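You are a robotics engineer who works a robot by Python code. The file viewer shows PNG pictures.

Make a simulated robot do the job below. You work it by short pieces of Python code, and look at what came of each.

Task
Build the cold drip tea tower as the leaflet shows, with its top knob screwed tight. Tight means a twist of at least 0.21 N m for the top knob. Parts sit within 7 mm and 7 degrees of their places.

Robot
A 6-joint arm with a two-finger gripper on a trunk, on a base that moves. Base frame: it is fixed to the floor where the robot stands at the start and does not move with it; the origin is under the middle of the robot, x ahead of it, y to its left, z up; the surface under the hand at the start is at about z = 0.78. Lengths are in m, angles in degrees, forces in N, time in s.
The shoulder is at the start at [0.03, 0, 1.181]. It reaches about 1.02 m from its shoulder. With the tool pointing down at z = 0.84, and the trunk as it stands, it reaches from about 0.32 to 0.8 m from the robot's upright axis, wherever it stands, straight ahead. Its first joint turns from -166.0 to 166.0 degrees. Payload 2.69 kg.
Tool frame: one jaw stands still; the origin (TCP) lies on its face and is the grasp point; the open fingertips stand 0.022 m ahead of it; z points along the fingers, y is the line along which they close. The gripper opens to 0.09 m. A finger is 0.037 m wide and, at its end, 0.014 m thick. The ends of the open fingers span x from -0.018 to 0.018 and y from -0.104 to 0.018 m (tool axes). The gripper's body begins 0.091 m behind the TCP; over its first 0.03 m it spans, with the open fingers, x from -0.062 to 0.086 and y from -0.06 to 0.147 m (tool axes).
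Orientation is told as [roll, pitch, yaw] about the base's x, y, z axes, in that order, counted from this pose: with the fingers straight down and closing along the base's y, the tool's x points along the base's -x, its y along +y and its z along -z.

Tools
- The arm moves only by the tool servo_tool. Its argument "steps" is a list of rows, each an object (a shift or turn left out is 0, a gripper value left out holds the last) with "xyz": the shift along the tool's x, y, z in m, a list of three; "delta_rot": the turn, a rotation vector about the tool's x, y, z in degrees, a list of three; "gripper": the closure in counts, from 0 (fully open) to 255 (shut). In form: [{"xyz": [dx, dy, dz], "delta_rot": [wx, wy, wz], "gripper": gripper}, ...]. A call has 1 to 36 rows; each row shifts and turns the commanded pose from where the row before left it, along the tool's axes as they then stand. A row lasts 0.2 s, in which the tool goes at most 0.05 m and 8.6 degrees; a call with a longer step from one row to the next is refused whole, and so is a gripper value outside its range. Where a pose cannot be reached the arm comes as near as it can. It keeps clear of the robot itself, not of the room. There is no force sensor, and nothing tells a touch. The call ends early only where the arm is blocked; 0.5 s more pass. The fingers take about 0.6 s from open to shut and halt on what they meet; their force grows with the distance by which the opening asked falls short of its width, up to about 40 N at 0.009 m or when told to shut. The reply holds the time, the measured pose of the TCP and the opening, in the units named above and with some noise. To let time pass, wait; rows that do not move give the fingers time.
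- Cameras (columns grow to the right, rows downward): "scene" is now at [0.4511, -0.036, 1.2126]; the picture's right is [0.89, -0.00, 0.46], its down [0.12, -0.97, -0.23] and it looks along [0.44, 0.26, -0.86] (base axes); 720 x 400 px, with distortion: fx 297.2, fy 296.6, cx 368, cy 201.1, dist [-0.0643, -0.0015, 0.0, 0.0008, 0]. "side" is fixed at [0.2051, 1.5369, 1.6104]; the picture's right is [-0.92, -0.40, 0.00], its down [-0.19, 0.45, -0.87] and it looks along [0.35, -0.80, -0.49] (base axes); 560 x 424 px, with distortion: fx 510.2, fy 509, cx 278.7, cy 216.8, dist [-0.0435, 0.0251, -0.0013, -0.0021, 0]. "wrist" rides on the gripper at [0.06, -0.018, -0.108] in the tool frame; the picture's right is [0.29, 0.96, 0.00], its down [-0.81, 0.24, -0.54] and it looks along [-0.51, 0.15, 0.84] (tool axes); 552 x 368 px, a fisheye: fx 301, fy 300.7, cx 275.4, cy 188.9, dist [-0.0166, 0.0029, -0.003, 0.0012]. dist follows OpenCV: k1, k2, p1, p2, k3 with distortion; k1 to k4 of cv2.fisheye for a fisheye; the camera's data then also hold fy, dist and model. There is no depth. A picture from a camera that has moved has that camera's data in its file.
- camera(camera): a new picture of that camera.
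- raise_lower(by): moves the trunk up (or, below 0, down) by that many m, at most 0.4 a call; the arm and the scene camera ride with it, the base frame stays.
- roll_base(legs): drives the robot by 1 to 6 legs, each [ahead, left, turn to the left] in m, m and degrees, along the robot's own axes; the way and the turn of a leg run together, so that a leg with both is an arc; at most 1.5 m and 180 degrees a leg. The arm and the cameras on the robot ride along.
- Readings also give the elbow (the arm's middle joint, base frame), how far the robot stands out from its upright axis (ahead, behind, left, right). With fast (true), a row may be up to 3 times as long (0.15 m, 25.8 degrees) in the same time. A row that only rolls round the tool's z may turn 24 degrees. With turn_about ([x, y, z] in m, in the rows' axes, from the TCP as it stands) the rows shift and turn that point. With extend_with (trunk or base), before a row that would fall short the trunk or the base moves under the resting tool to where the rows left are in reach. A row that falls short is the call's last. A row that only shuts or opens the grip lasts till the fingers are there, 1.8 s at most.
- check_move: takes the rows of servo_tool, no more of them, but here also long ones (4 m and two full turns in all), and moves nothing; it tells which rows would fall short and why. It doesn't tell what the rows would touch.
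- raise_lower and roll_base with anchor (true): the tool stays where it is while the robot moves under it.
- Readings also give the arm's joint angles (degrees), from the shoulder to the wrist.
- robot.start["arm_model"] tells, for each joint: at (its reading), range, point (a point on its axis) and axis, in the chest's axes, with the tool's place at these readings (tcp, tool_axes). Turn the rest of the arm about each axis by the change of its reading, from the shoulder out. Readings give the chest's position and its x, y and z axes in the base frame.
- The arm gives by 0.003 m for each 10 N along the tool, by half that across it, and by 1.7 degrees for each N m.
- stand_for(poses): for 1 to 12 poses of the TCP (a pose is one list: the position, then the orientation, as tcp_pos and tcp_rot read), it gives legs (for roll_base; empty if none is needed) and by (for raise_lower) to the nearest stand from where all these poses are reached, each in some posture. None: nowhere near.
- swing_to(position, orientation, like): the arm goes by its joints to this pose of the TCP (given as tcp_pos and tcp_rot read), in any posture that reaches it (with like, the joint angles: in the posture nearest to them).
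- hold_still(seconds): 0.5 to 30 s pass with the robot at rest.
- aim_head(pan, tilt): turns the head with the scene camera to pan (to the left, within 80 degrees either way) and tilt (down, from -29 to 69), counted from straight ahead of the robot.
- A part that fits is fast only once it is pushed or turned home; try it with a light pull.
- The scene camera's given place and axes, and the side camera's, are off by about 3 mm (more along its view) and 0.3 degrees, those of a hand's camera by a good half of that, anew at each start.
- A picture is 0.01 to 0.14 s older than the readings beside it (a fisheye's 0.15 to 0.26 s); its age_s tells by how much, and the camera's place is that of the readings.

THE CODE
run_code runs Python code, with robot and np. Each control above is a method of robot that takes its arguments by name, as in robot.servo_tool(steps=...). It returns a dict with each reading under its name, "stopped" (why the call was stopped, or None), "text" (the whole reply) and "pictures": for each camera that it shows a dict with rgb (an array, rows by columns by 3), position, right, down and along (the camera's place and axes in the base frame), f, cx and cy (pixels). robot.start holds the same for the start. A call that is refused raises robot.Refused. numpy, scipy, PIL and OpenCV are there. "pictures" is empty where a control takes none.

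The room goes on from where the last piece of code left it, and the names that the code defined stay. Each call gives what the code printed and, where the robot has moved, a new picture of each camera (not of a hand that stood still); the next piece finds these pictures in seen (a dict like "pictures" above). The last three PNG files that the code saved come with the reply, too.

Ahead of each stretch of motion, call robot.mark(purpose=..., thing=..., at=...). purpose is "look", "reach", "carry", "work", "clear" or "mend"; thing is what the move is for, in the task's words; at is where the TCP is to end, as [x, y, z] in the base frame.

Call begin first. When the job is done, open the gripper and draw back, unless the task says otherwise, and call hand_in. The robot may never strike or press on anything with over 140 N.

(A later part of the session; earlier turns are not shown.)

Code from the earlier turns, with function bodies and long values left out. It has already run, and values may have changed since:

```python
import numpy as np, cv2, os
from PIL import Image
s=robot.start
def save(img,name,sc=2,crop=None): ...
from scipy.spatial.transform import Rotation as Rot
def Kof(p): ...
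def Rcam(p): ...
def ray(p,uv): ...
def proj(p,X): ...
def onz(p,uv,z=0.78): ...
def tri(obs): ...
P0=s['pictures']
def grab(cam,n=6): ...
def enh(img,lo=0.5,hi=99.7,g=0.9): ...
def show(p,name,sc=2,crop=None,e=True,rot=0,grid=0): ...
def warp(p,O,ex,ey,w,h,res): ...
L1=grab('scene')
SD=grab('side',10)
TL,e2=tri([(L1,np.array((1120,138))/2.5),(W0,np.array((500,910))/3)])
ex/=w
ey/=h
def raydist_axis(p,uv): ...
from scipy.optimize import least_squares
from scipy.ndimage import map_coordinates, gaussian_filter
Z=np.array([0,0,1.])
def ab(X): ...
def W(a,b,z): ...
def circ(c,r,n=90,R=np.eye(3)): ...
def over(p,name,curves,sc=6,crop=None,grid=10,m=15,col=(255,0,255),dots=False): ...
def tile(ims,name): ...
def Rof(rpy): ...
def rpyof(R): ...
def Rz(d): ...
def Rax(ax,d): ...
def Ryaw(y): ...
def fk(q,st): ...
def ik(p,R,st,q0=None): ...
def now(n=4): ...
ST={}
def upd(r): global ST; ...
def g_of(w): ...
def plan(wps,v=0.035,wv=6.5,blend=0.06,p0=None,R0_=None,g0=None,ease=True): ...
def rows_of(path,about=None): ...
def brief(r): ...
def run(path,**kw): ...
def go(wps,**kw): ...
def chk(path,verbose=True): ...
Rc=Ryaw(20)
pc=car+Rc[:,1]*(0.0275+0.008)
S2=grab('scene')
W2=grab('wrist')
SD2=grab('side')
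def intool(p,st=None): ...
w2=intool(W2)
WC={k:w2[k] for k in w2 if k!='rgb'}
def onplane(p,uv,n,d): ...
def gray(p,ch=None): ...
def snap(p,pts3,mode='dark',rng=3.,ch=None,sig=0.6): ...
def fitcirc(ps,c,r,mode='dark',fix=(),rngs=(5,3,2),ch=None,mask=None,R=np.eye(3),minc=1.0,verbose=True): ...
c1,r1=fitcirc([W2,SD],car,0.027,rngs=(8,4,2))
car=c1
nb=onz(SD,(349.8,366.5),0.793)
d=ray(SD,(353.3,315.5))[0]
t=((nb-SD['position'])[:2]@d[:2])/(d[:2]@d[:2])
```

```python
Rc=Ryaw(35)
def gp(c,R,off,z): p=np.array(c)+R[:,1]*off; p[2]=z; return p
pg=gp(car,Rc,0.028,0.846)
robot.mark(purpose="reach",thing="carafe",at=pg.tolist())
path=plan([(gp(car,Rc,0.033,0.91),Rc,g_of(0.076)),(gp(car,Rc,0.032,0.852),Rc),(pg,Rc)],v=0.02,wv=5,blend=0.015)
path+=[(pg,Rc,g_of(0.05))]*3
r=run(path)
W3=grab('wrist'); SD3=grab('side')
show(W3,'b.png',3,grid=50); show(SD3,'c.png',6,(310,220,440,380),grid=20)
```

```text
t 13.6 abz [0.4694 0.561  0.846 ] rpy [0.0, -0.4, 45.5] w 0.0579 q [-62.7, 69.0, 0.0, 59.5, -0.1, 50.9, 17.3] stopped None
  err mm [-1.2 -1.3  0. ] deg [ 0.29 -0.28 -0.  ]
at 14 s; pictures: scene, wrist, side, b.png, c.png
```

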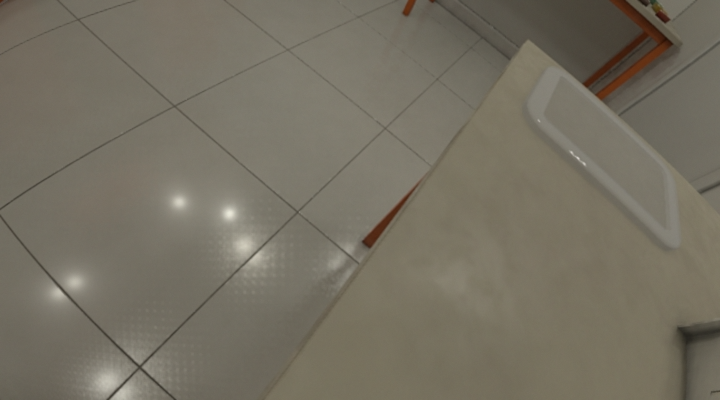

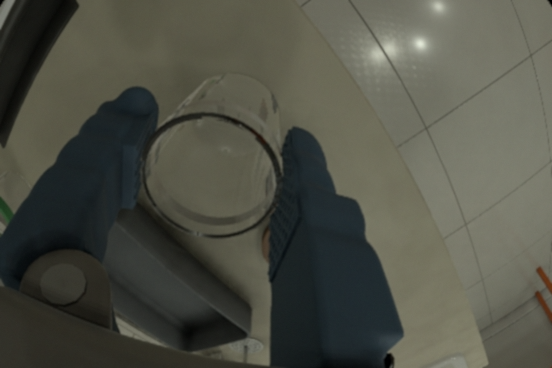

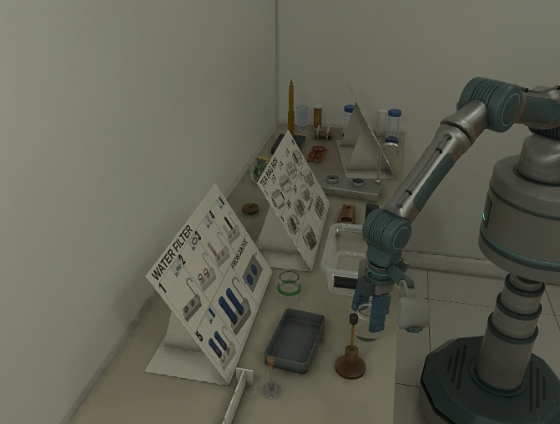

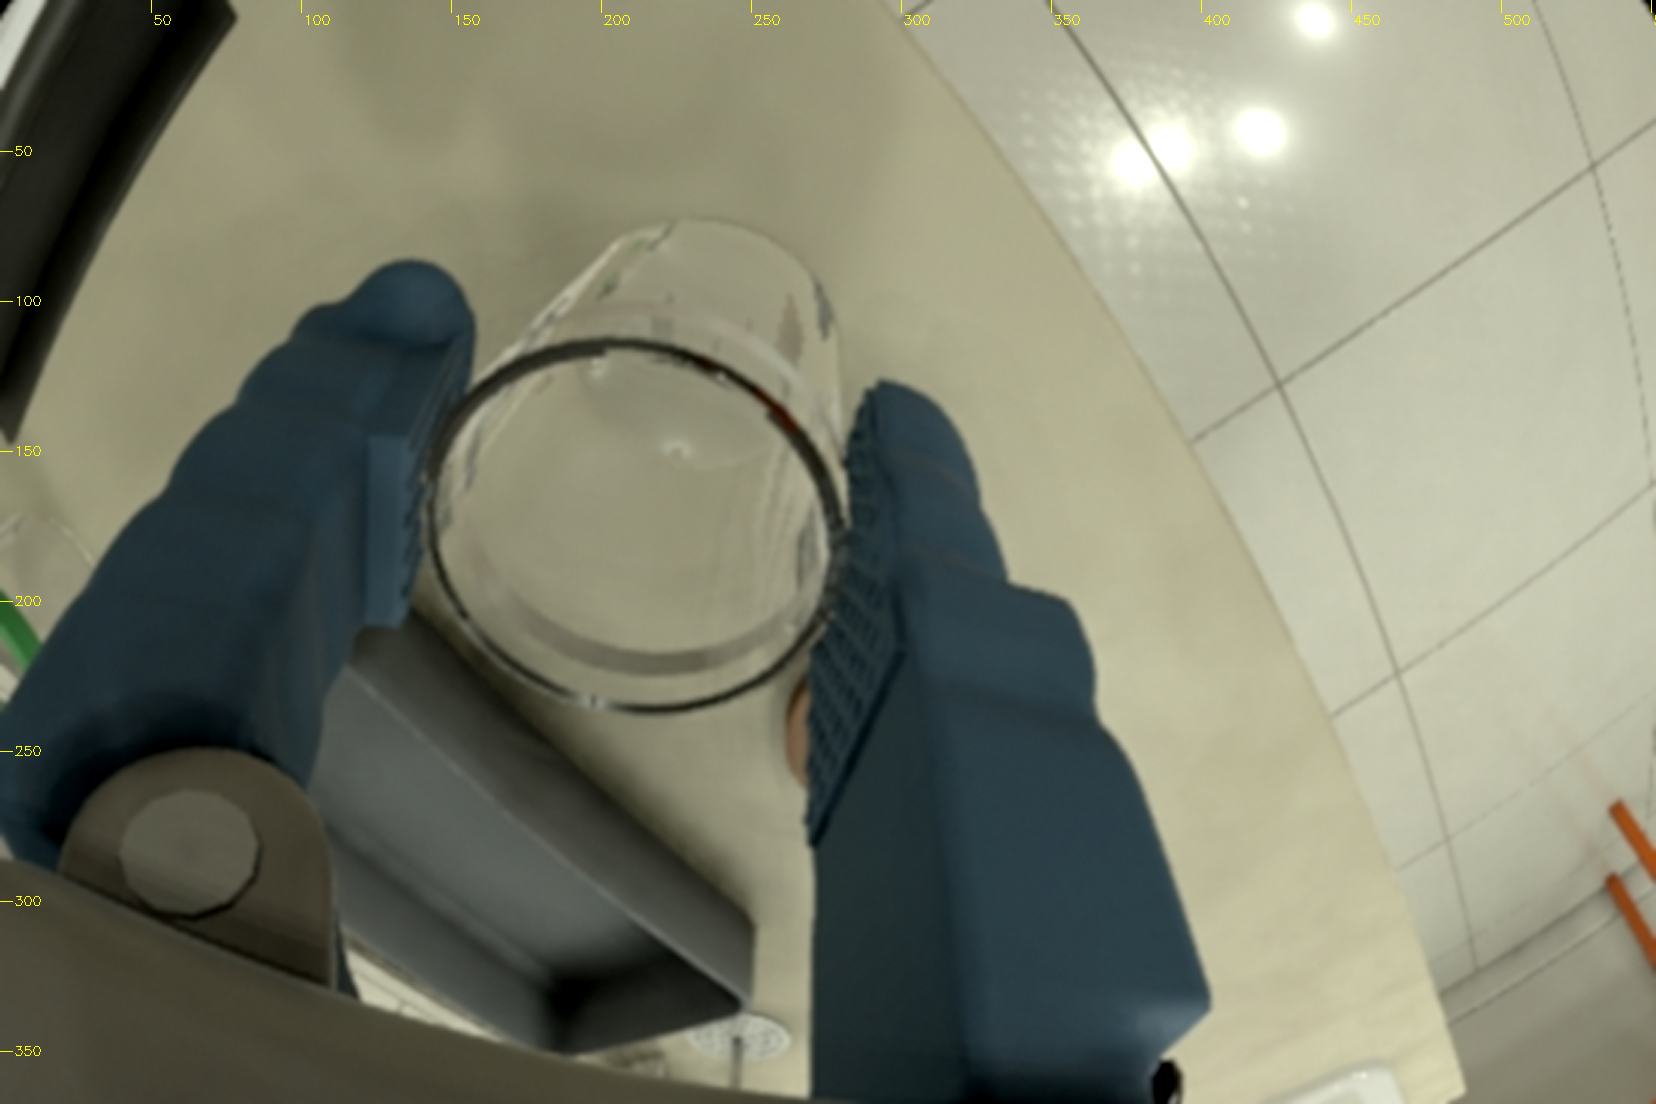

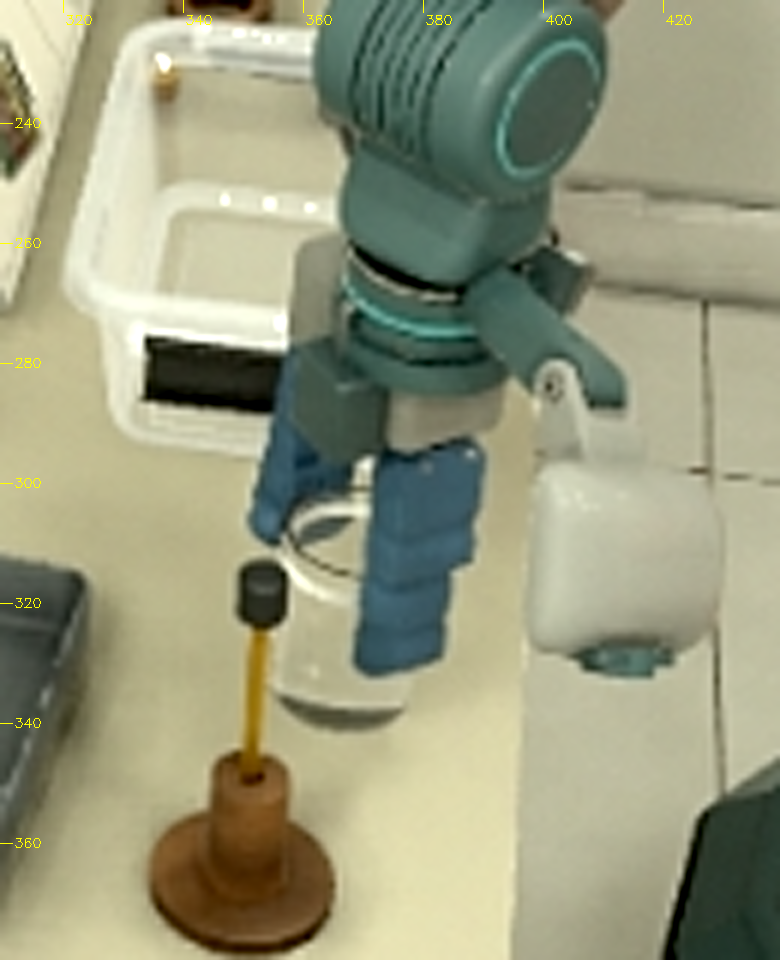

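```python
w3=intool(W3)
ct=ST['R'].T@(car-ST['p']); print('expected in tool',ct)
c,rr=fitcirc([w3],ct,0.0261,fix='r',rngs=(8,4,2))
def fitcirc_t(ps,c,r,mode='dark',rngs=(5,3,2),R=np.eye(3),mask=None,ch=None):
    x=np.r_[c,0,0].astype(float)
    cv=lambda x: circ(x[:3],r,R=Rot.from_rotvec([x[3],x[4],0]).as_matrix()@R)
    for rg in rngs:
        obs=[]
        for i,p in enumerate(ps):
            uv,n,ok,cn=snap(p,cv(x),mode,rg,ch); ok&=cn>1
            if mask is not None and mask[i] is not None: ok&=mask[i](uv)
            obs.append((p,uv,n,ok))
        f=lambda y: np.concatenate([((proj(p,cv(y))-uv)*n).sum(1)[ok] for p,uv,n,ok in obs])
        o=least_squares(f,x,loss='cauchy',f_scale=0.4,x_scale=[.001]*3+[.02]*2); x=o.x
    print('fit',x[:3],'tilt',np.degrees(x[3:]).round(1),'med',np.median(abs(o.fun)).round(2))
    return x[:3],Rot.from_rotvec([x[3],x[4],0]).as_matrix()@R
c,Rt=fitcirc_t([w3],c,0.0261)
over(w3,'a.png',[circ(c,0.0261,R=Rt),circ(c+Rt[:,2]*0.08,0.027,R=Rt),circ(c+np.array([0,0,.08]),0.027)],dots=True)
show(grab('scene'),'b.png',8,(560,0,720,110),grid=20)
```

```text
expected in tool [-0.0018 -0.0276 -0.0147]
fit [ 0.0003 -0.0269 -0.0167  0.0261] ab [-0.0046 -0.0265 -0.0167] n 81 med res 0.26
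fit [-0.0002 -0.0269 -0.0157] tilt [ 0.1 -1.3] med 0.18
at 14 s; pictures: a.png, b.png
```

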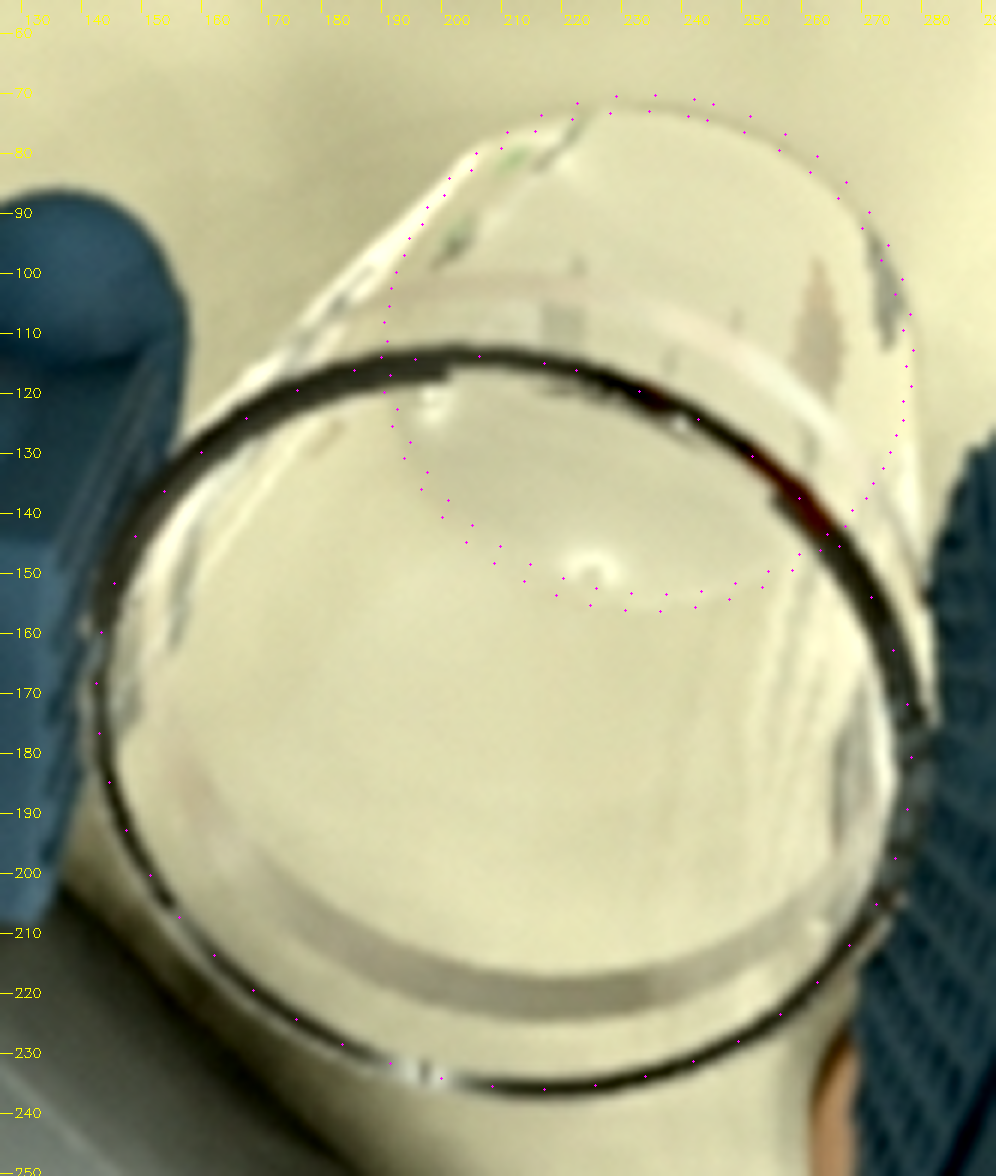

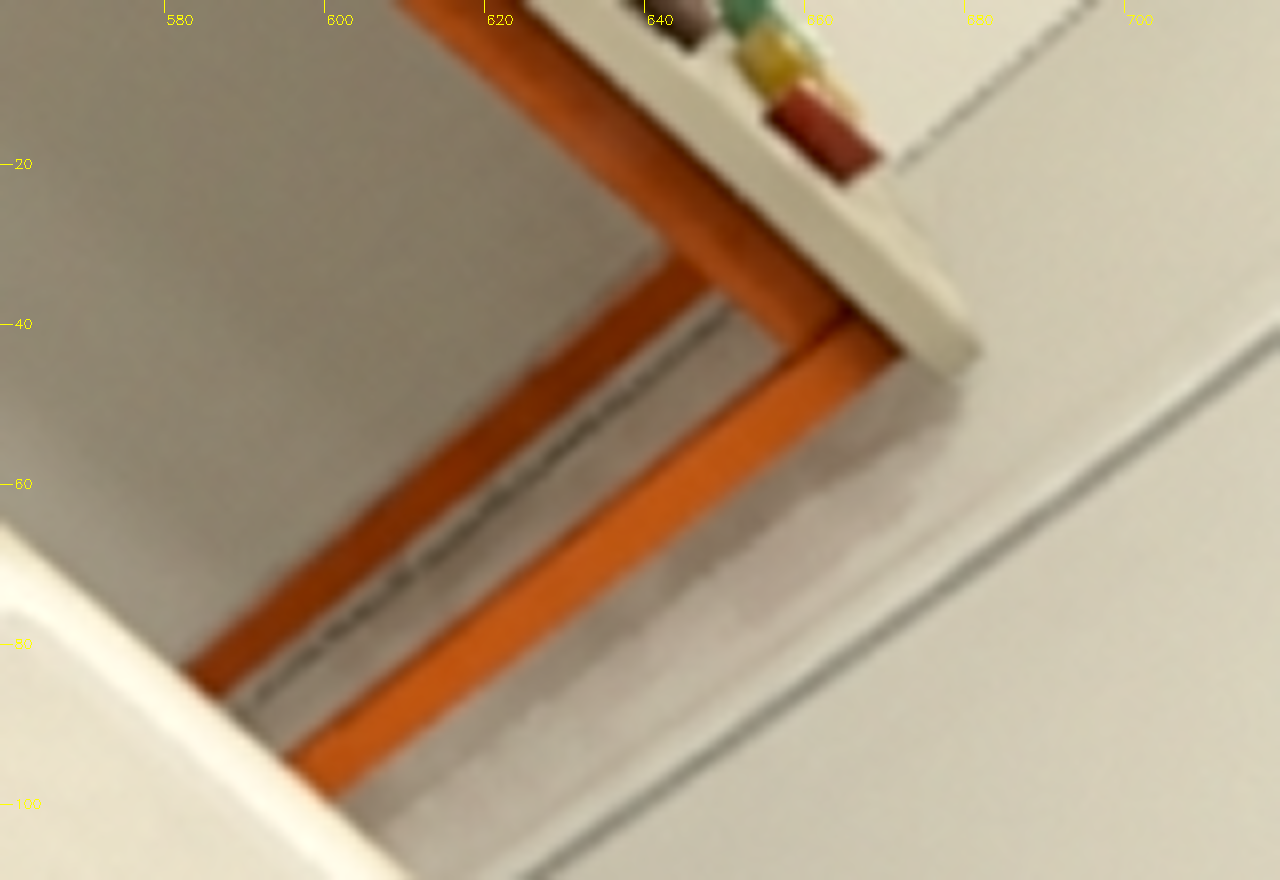

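```python
def basepose():
    x,y,h=ST['robot x, y, heading']; return np.array([x,y,0]),h
def drive(a,b,heading=None):
    p,h=basepose(); d=W(a,b,0)-p; dl=Rz(-h)@d
    r=upd(robot.roll_base(legs=[[float(dl[0]),float(dl[1]),0.0]])); brief(r); print('base ab',ab(basepose()[0]),basepose()[1],r['stands out']); return r
robot.mark(purpose="carry",thing="carafe",at=W(0.90,-0.55,0.87).tolist())
p0=ST['p']
path=plan([(p0+Z*0.17,Rc),(W(0.36,-0.06,1.15),Rc)],blend=0.09)
r=run(path)
print(ST['grip_width'])
w=intool(grab('wrist',3)); c,Rt=fitcirc_t([w],c,0.0261)
if not r['stopped'] and abs(ST['grip_width']-0.0575)<0.003:
    r=drive(0.195,-0.50)
```

```text
t 19.9 abz [ 0.3631 -0.0577  1.154 ] rpy [-0.2, 0.3, 45.5] w 0.0579 q [-1.7, -3.5, 0.0, 130.9, -0.3, 52.7, -43.6] stopped None
  err mm [3.1 2.3 4. ] deg [-0.35  0.07  0.  ]
0.0579
fit [-0.0009 -0.0255 -0.014 ] tilt [ 0.2 -1.5] med 0.18
t 23.1 abz [ 0.549  -0.5642  1.1532] rpy [-0.2, 0.4, 44.4] w 0.0579 q [-1.7, -3.6, 0.0, 131.0, -0.3, 52.7, -43.6] stopped None
base ab [ 0.1882 -0.4975  0.    ] -1.2 [0.432, 0.27, 0.27, 0.27]
at 23 s; pictures: scene, wrist, side
```

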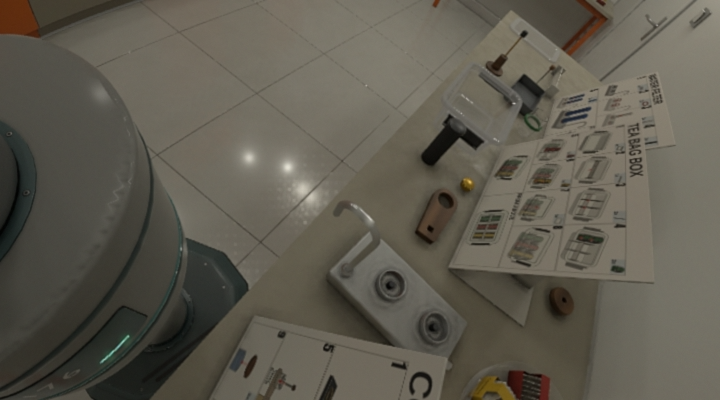

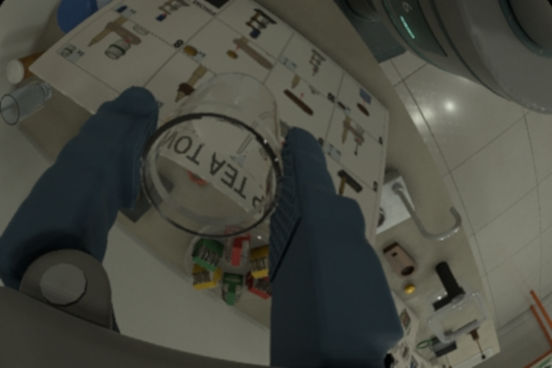

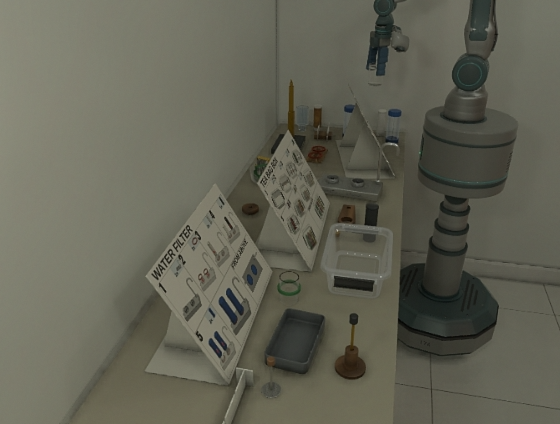

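```python
S4=grab('scene'); W4=grab('wrist')
print(intool(W4)['position'])
robot.mark(purpose="look",thing="leaflet",at=ST['p'].tolist())
r=upd(robot.aim_head(pan=0,tilt=12)); brief(r)
S5=grab('scene',8); W5=grab('wrist',8)
print(intool(W5)['position'],intool(S5)['position'])
ps=np.array([robot.camera(camera='wrist')['pictures']['wrist']['position'] for i in range(8)]); print(ps.std(0))
Image.fromarray(enh(warp(S5,TL-0.01*ex-0.01*ey,ex,ey,w_:=0.45,0.315,0.00025))).save('a.png')
Image.fromarray(enh(warp(W5,TL-0.01*ex-0.01*ey,ex,ey,w_,0.315,0.00025))).save('b.png')
show(S4,'c.png',4,(380,0,720,400),grid=20)
```

```text
[ 0.0608 -0.0193 -0.1093]
t 24.6 abz [ 0.5495 -0.5643  1.153 ] rpy [-0.2, 0.4, 44.4] w 0.0579 q [-1.7, -3.5, 0.0, 130.9, -0.3, 52.7, -43.6] stopped None
[ 0.061  -0.0194 -0.1093] [-0.0002  0.0954 -0.0705]
[0. 0. 0.]
at 25 s; pictures: scene, wrist, side, a.png, b.png, c.png
```

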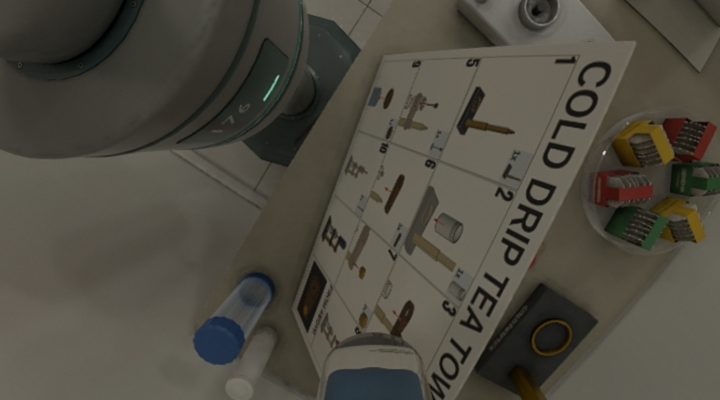

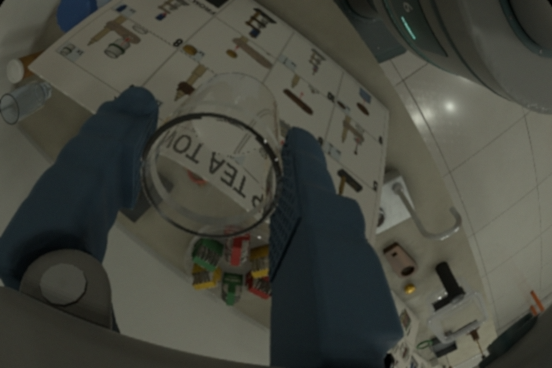

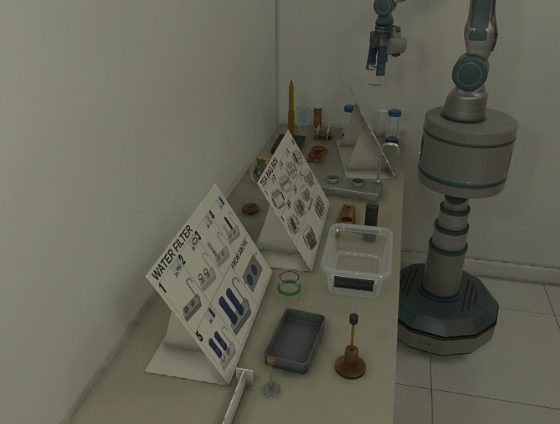

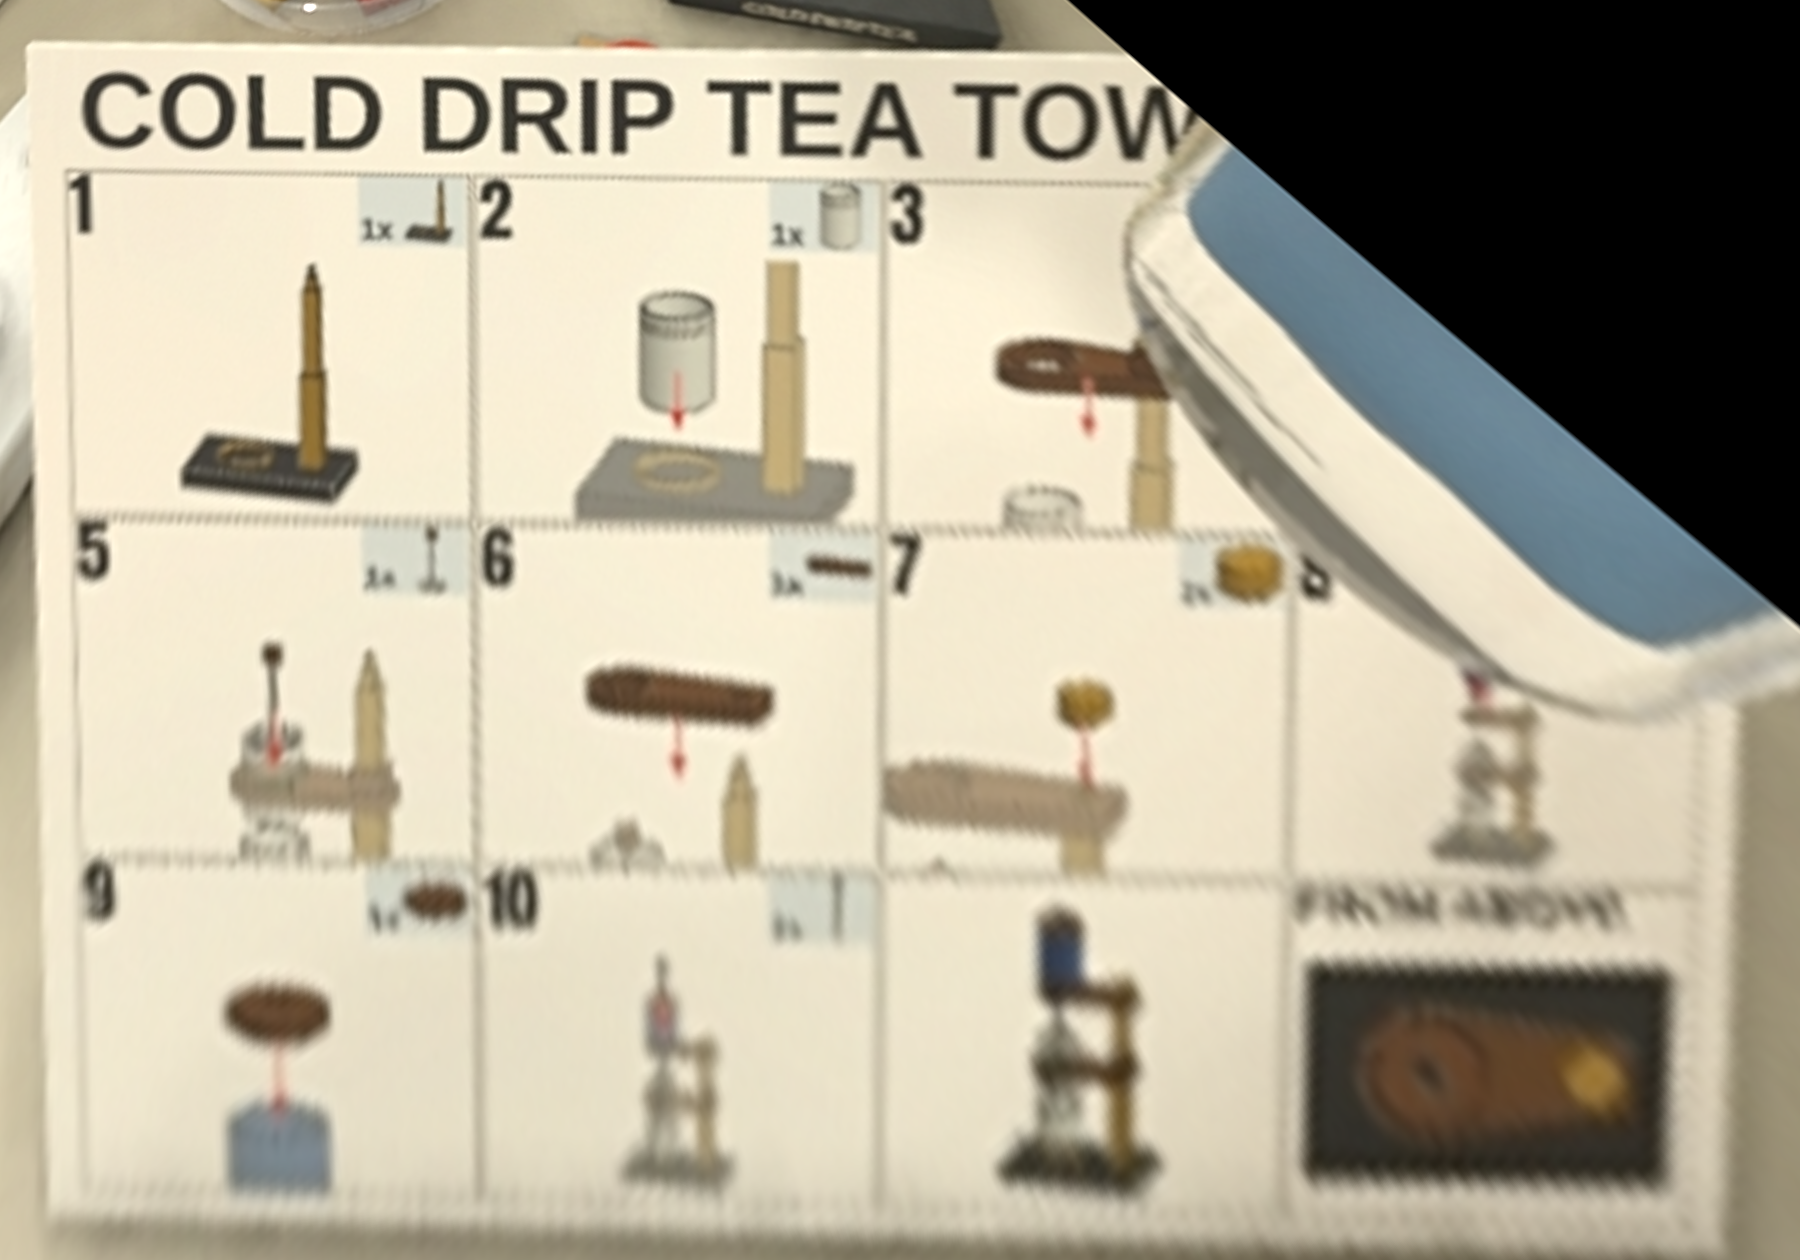

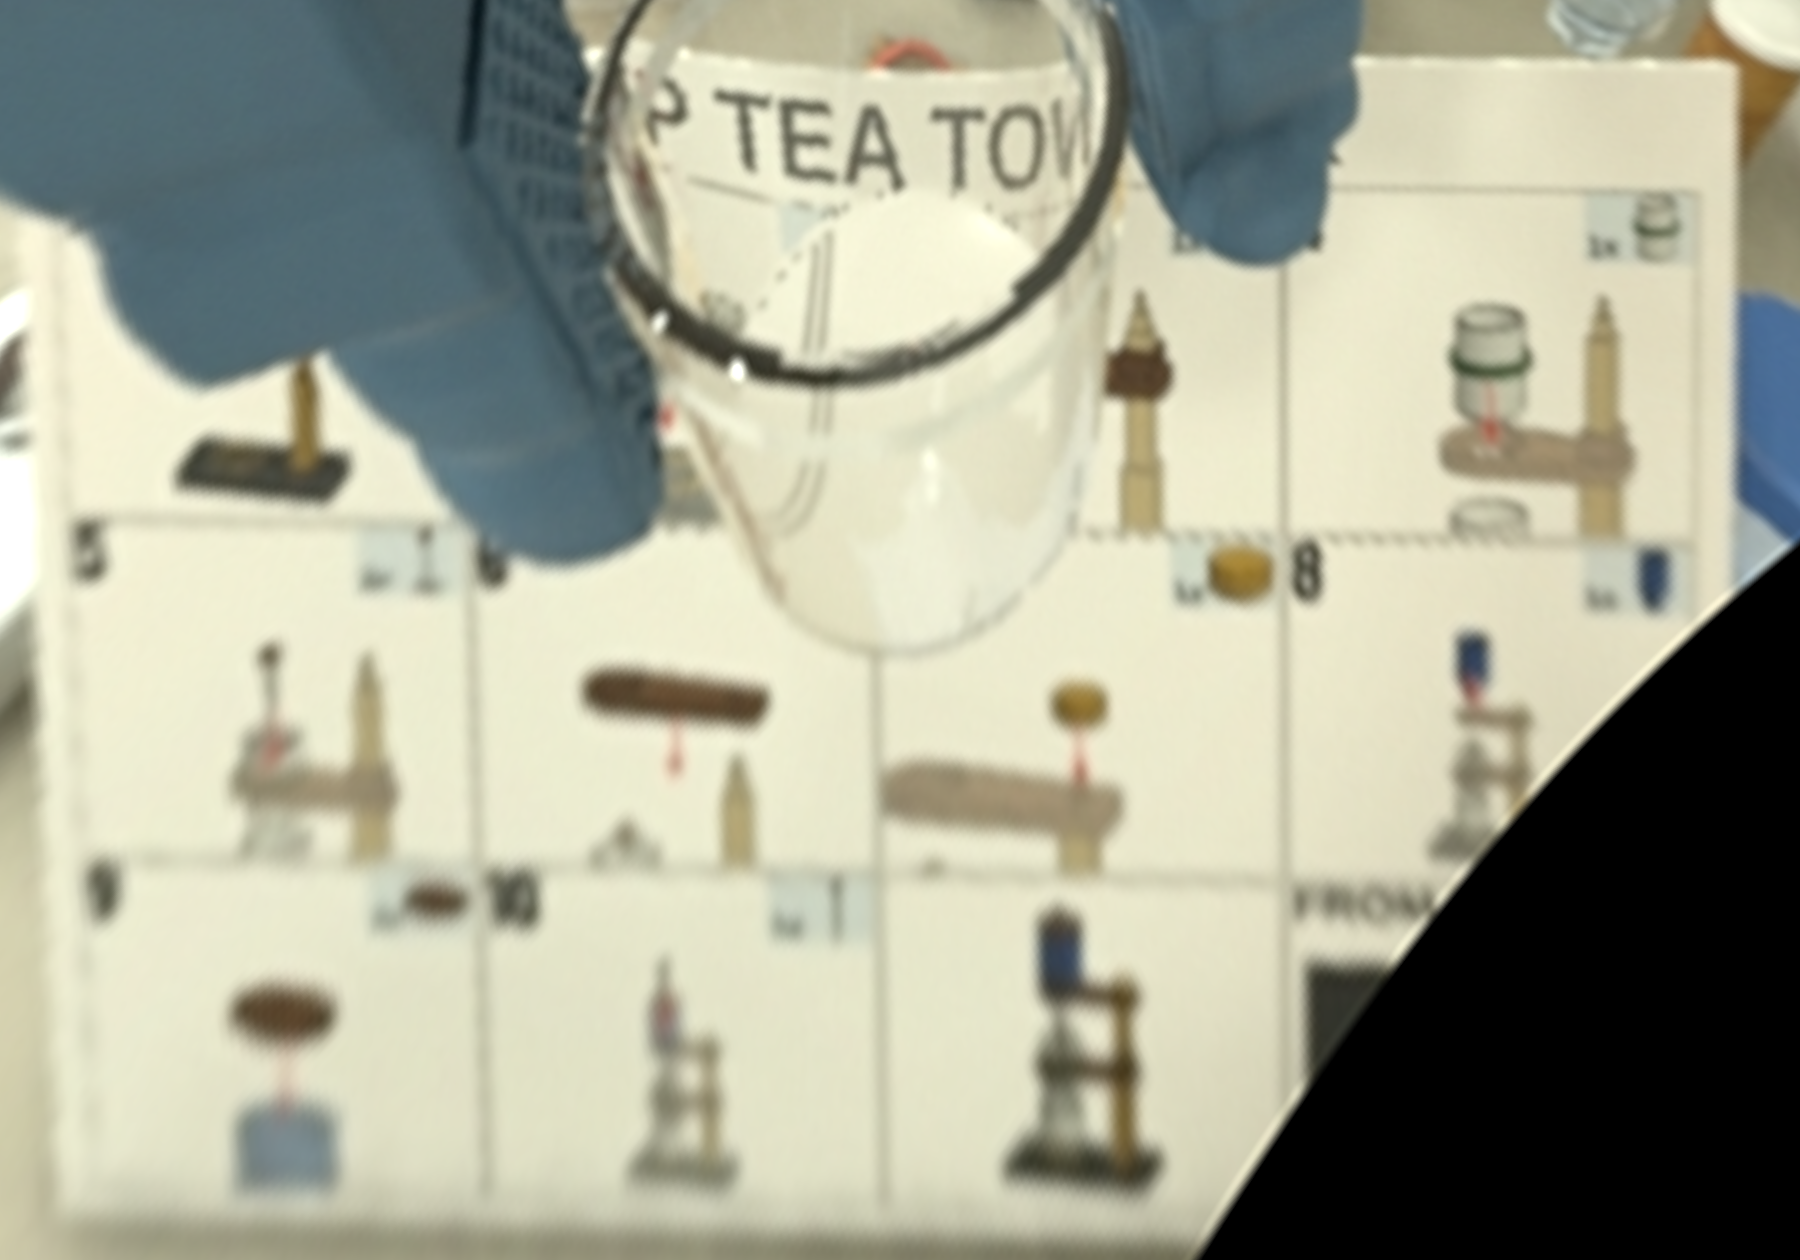

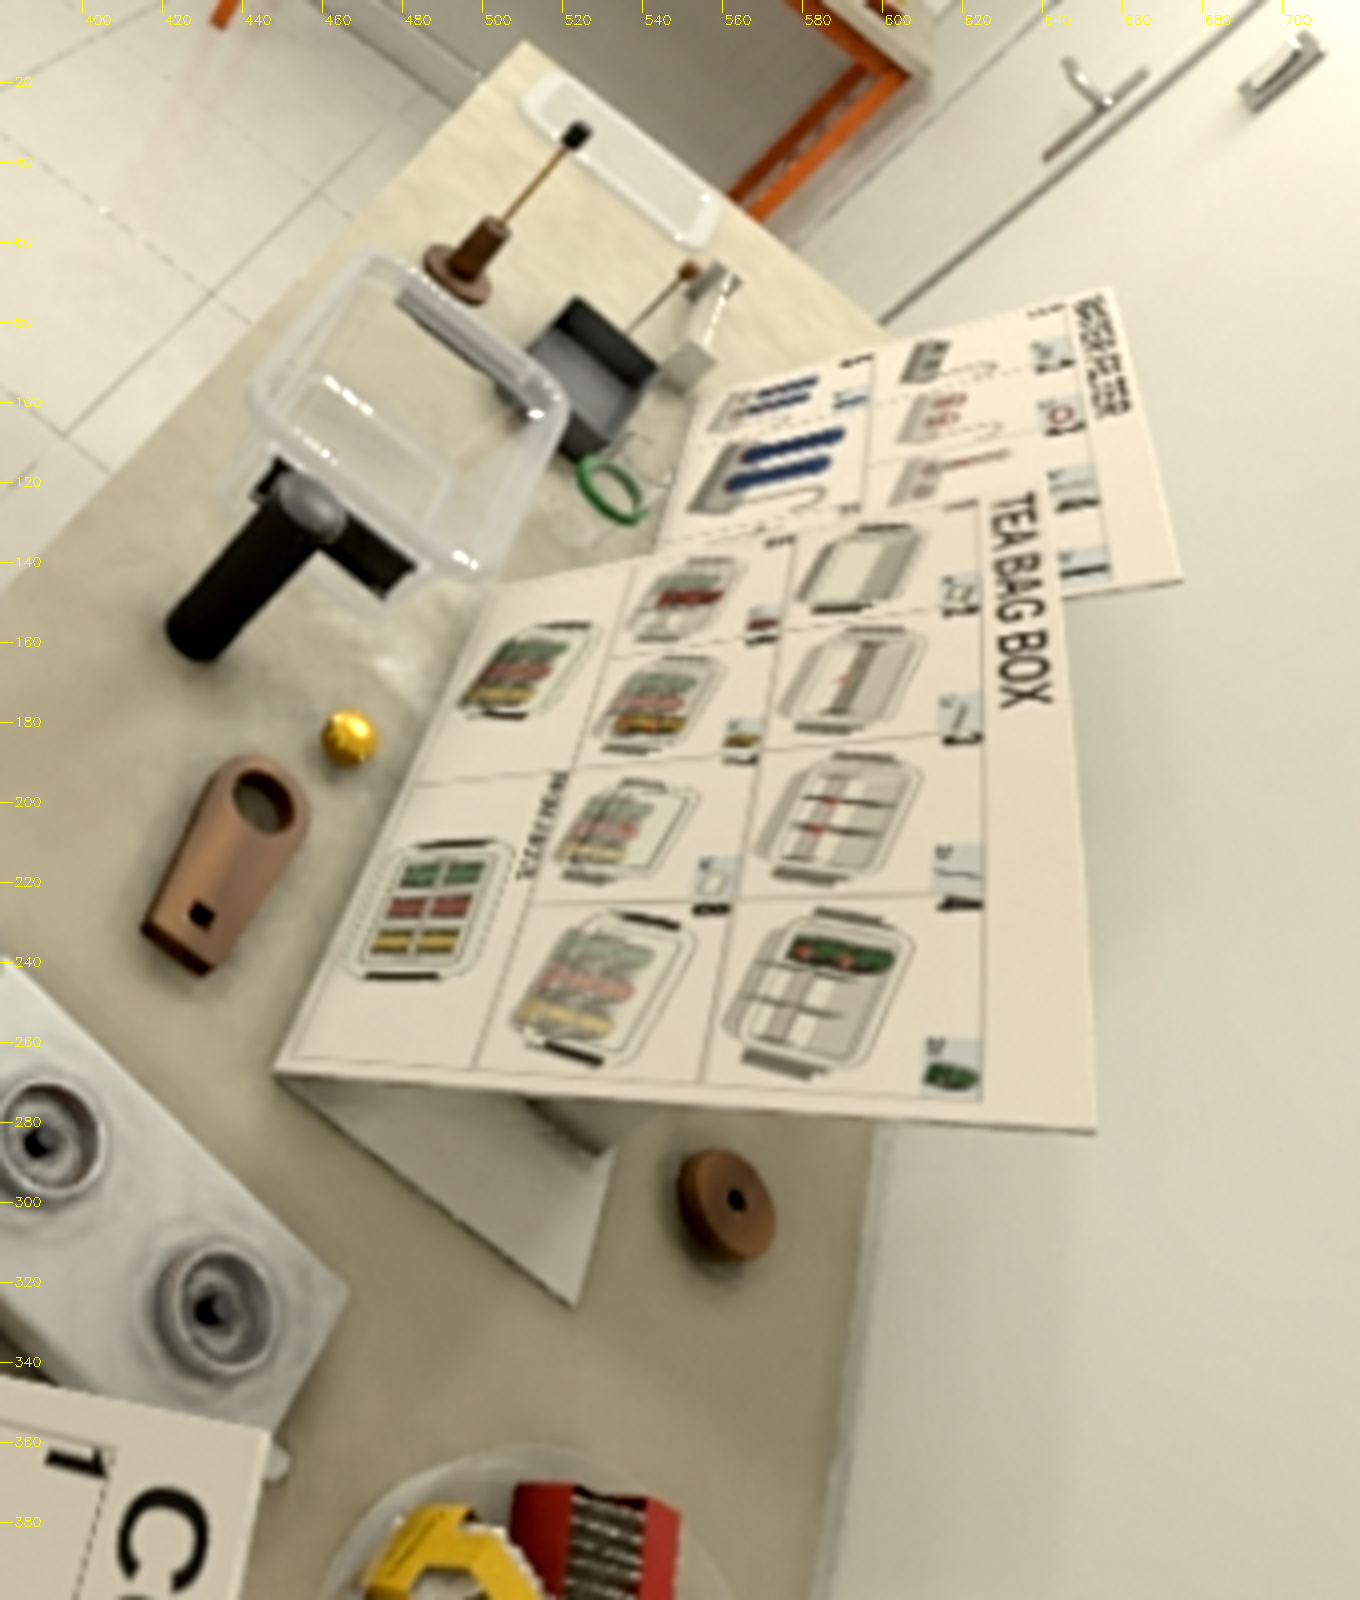

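```python
_ws=[intool(P0['wrist'],dict(p=np.array(s['tcp_pos']),R=Rof(s['tcp_rot']))),w2,w3,intool(W5)]
for q in _ws: print(q['position'])
RCW=Rot.from_matrix([Rcam(q) for q in _ws]).mean().as_matrix(); PCW=np.array([0.06,-0.018,-0.108]); print(RCW.T)
def toolpose(wp):
    R=Rot.from_matrix(Rcam(wp)).as_matrix()@RCW.T; return dict(p=wp['position']-R@PCW,R=R)
def sync():
    tp=toolpose(robot.camera(camera='wrist')['pictures']['wrist']); ST['p']=tp['p']; ST['R']=tp['R']
def wt(wp):
    q=dict(wp); q['position']=PCW.copy(); q['right'],q['down'],q['along']=RCW.T; return q
_upd0=upd
def upd(r):
    _upd0(r); sync(); return r
sync(); print(ST['p'],ST['tcp_pos'])
for q in (W3,W5): cc,Rt=fitcirc_t([wt(q)],c,0.0261)
CARt=cc
ring,e=tri([(S5,(552,337)),(L1,np.array((1202,162))/2.5)]); print(ring,ab(ring),e)
yel=(0.5,0.5,-1.0)
ring,rr=fitcirc([S5,L1],ring,0.03,mode='bright',ch=yel)
tile([over(S5,None,[circ(ring,rr)],sc=6,crop=(465,275,610,400),dots=True),over(L1,None,[circ(ring,rr)],sc=6,crop=(440,15,590,170),dots=True)],'a.png')
```

```text
[ 0.0597 -0.0205 -0.1067]
[ 0.0619 -0.0198 -0.1088]
[ 0.061  -0.0192 -0.1095]
[ 0.061  -0.0194 -0.1093]
[[ 0.2865  0.9581 -0.0004]
 [-0.8079  0.2414 -0.5376]
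 [-0.515   0.1543  0.8432]]
[ 0.6434 -0.4561  1.1544] [0.6431, -0.4547, 1.153]
fit [-0.0013 -0.0257 -0.0144] tilt [ 0.1 -1.4] med 0.13
fit [-0.0017 -0.0257 -0.0137] tilt [ 0.3 -2.1] med 0.19
[ 1.0104 -0.402   0.8128] [ 0.9202 -0.5794  0.8128] [0.0008, 0.0008]
fit [ 1.0123 -0.4034  0.8099  0.0317] ab [ 0.9218 -0.5811  0.8099] n 180 med res 0.2
at 25 s; pictures: a.png
```

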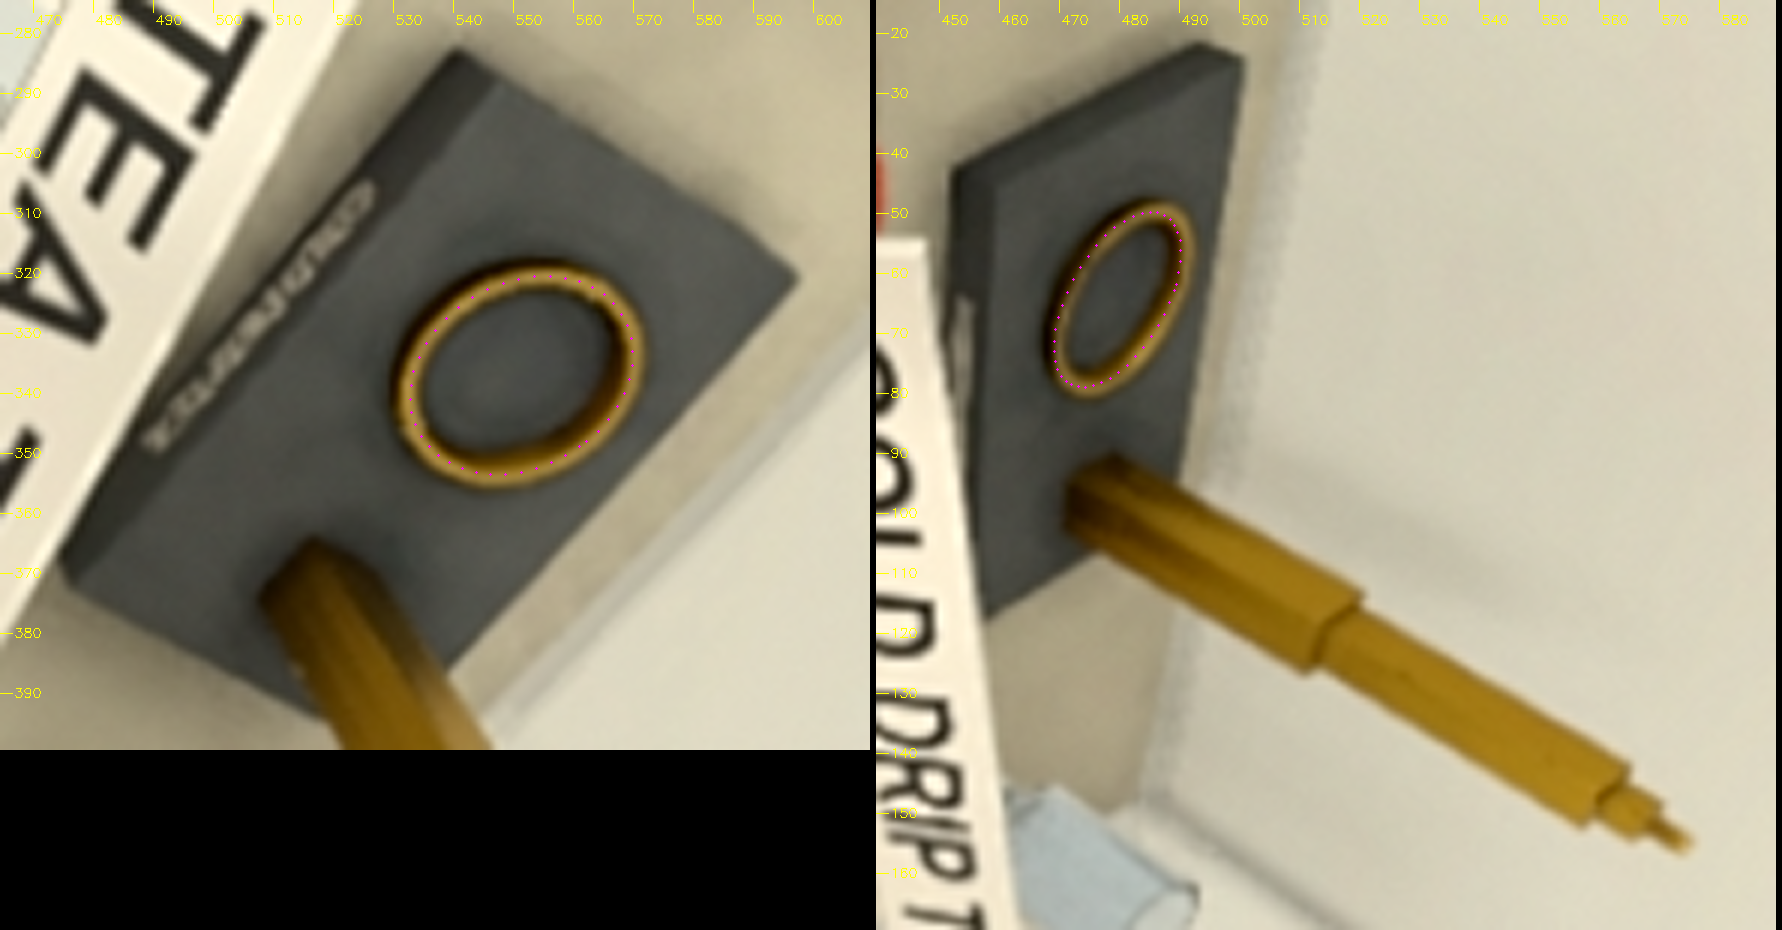

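```python
PCW=np.array([0.061,-0.0193,-0.109]); sync()
CARt,_=fitcirc([wt(W5)],CARt,0.0261,fix='r')
print('wall',ab(onz(S5,[(548,395),(608,330)],0.78)))
post,e=tri([(L1,(574.5,155)),(SD,(290.8,79.5))]); print('post tip',ab(post),e)
def tcp_for(target,pt_tool,R): return np.array(target)-R@np.array(pt_tool)
ph=tcp_for([ring[0],ring[1],0.975],CARt,Rc)
robot.mark(purpose="carry",thing="carafe",at=[float(ph[0]),float(ph[1]),0.868])
path=plan([(np.r_[ph[:2],1.15],Rc),(ph,Rc)],blend=0.09,v=0.03)
chk(path)
r=run(path)
S6=grab('scene'); W6=grab('wrist')
show(S6,'a.png',2.5,grid=50); show(W6,'b.png',3,grid=50)
```

```text
fit [ 0.0002 -0.0271 -0.0165  0.0261] ab [-0.0047 -0.0267 -0.0165] n 78 med res 0.34
wall [[ 1.0382 -0.6863  0.78  ]
 [ 1.0356 -0.5209  0.78  ]]
post tip [ 0.9179 -0.659   1.0694] [0.0002, 0.0002]
0 [ 0.5496 -0.5641  1.1534] [ -2.  -3.   0. 131.  -0.  53. -44.] 0.0 elbow [ 0.24 -0.51  1.59]
4 [ 0.6368 -0.5628  1.1526] [ -4.   8.   0. 117.  -0.  54. -42.] 0.0 elbow [ 0.31 -0.52  1.58]
8 [ 0.7518 -0.5611  1.1515] [ -6.  23.   0.  97.  -0.  60. -41.] 0.0 elbow [ 0.41 -0.52  1.54]
12 [ 0.8598 -0.5595  1.1434] [ -7.  38.   0.  73.   0.  69. -40.] 0.0 elbow [ 0.5  -0.53  1.48]
16 [ 0.9059 -0.5588  1.0739] [ -7.  49.   0.  64.   0.  67. -40.] 0.0 elbow [ 0.55 -0.53  1.42]
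20 [ 0.9065 -0.5588  0.968 ] [ -7.  56.   0.  68.   0.  57. -40.] 0.0 elbow [ 0.57 -0.53  1.38]
21 [ 0.9065 -0.5588  0.9585] [ -7.  56.   0.  68.   0.  56. -40.] 0.0 elbow [ 0.58 -0.53  1.37]
every row is in reach
t 29.9 abz [ 0.9069 -0.5591  0.9588] rpy [0.0, 0.0, 45.4] w 0.0579 q [-7.1, 55.1, 0.0, 69.5, 0.0, 55.1, -39.5] stopped None
  err mm [ 0.4 -0.3  0.2] deg [-0.02  0.02 -0.1 ]
at 30 s; pictures: scene, wrist, side, a.png, b.png
```

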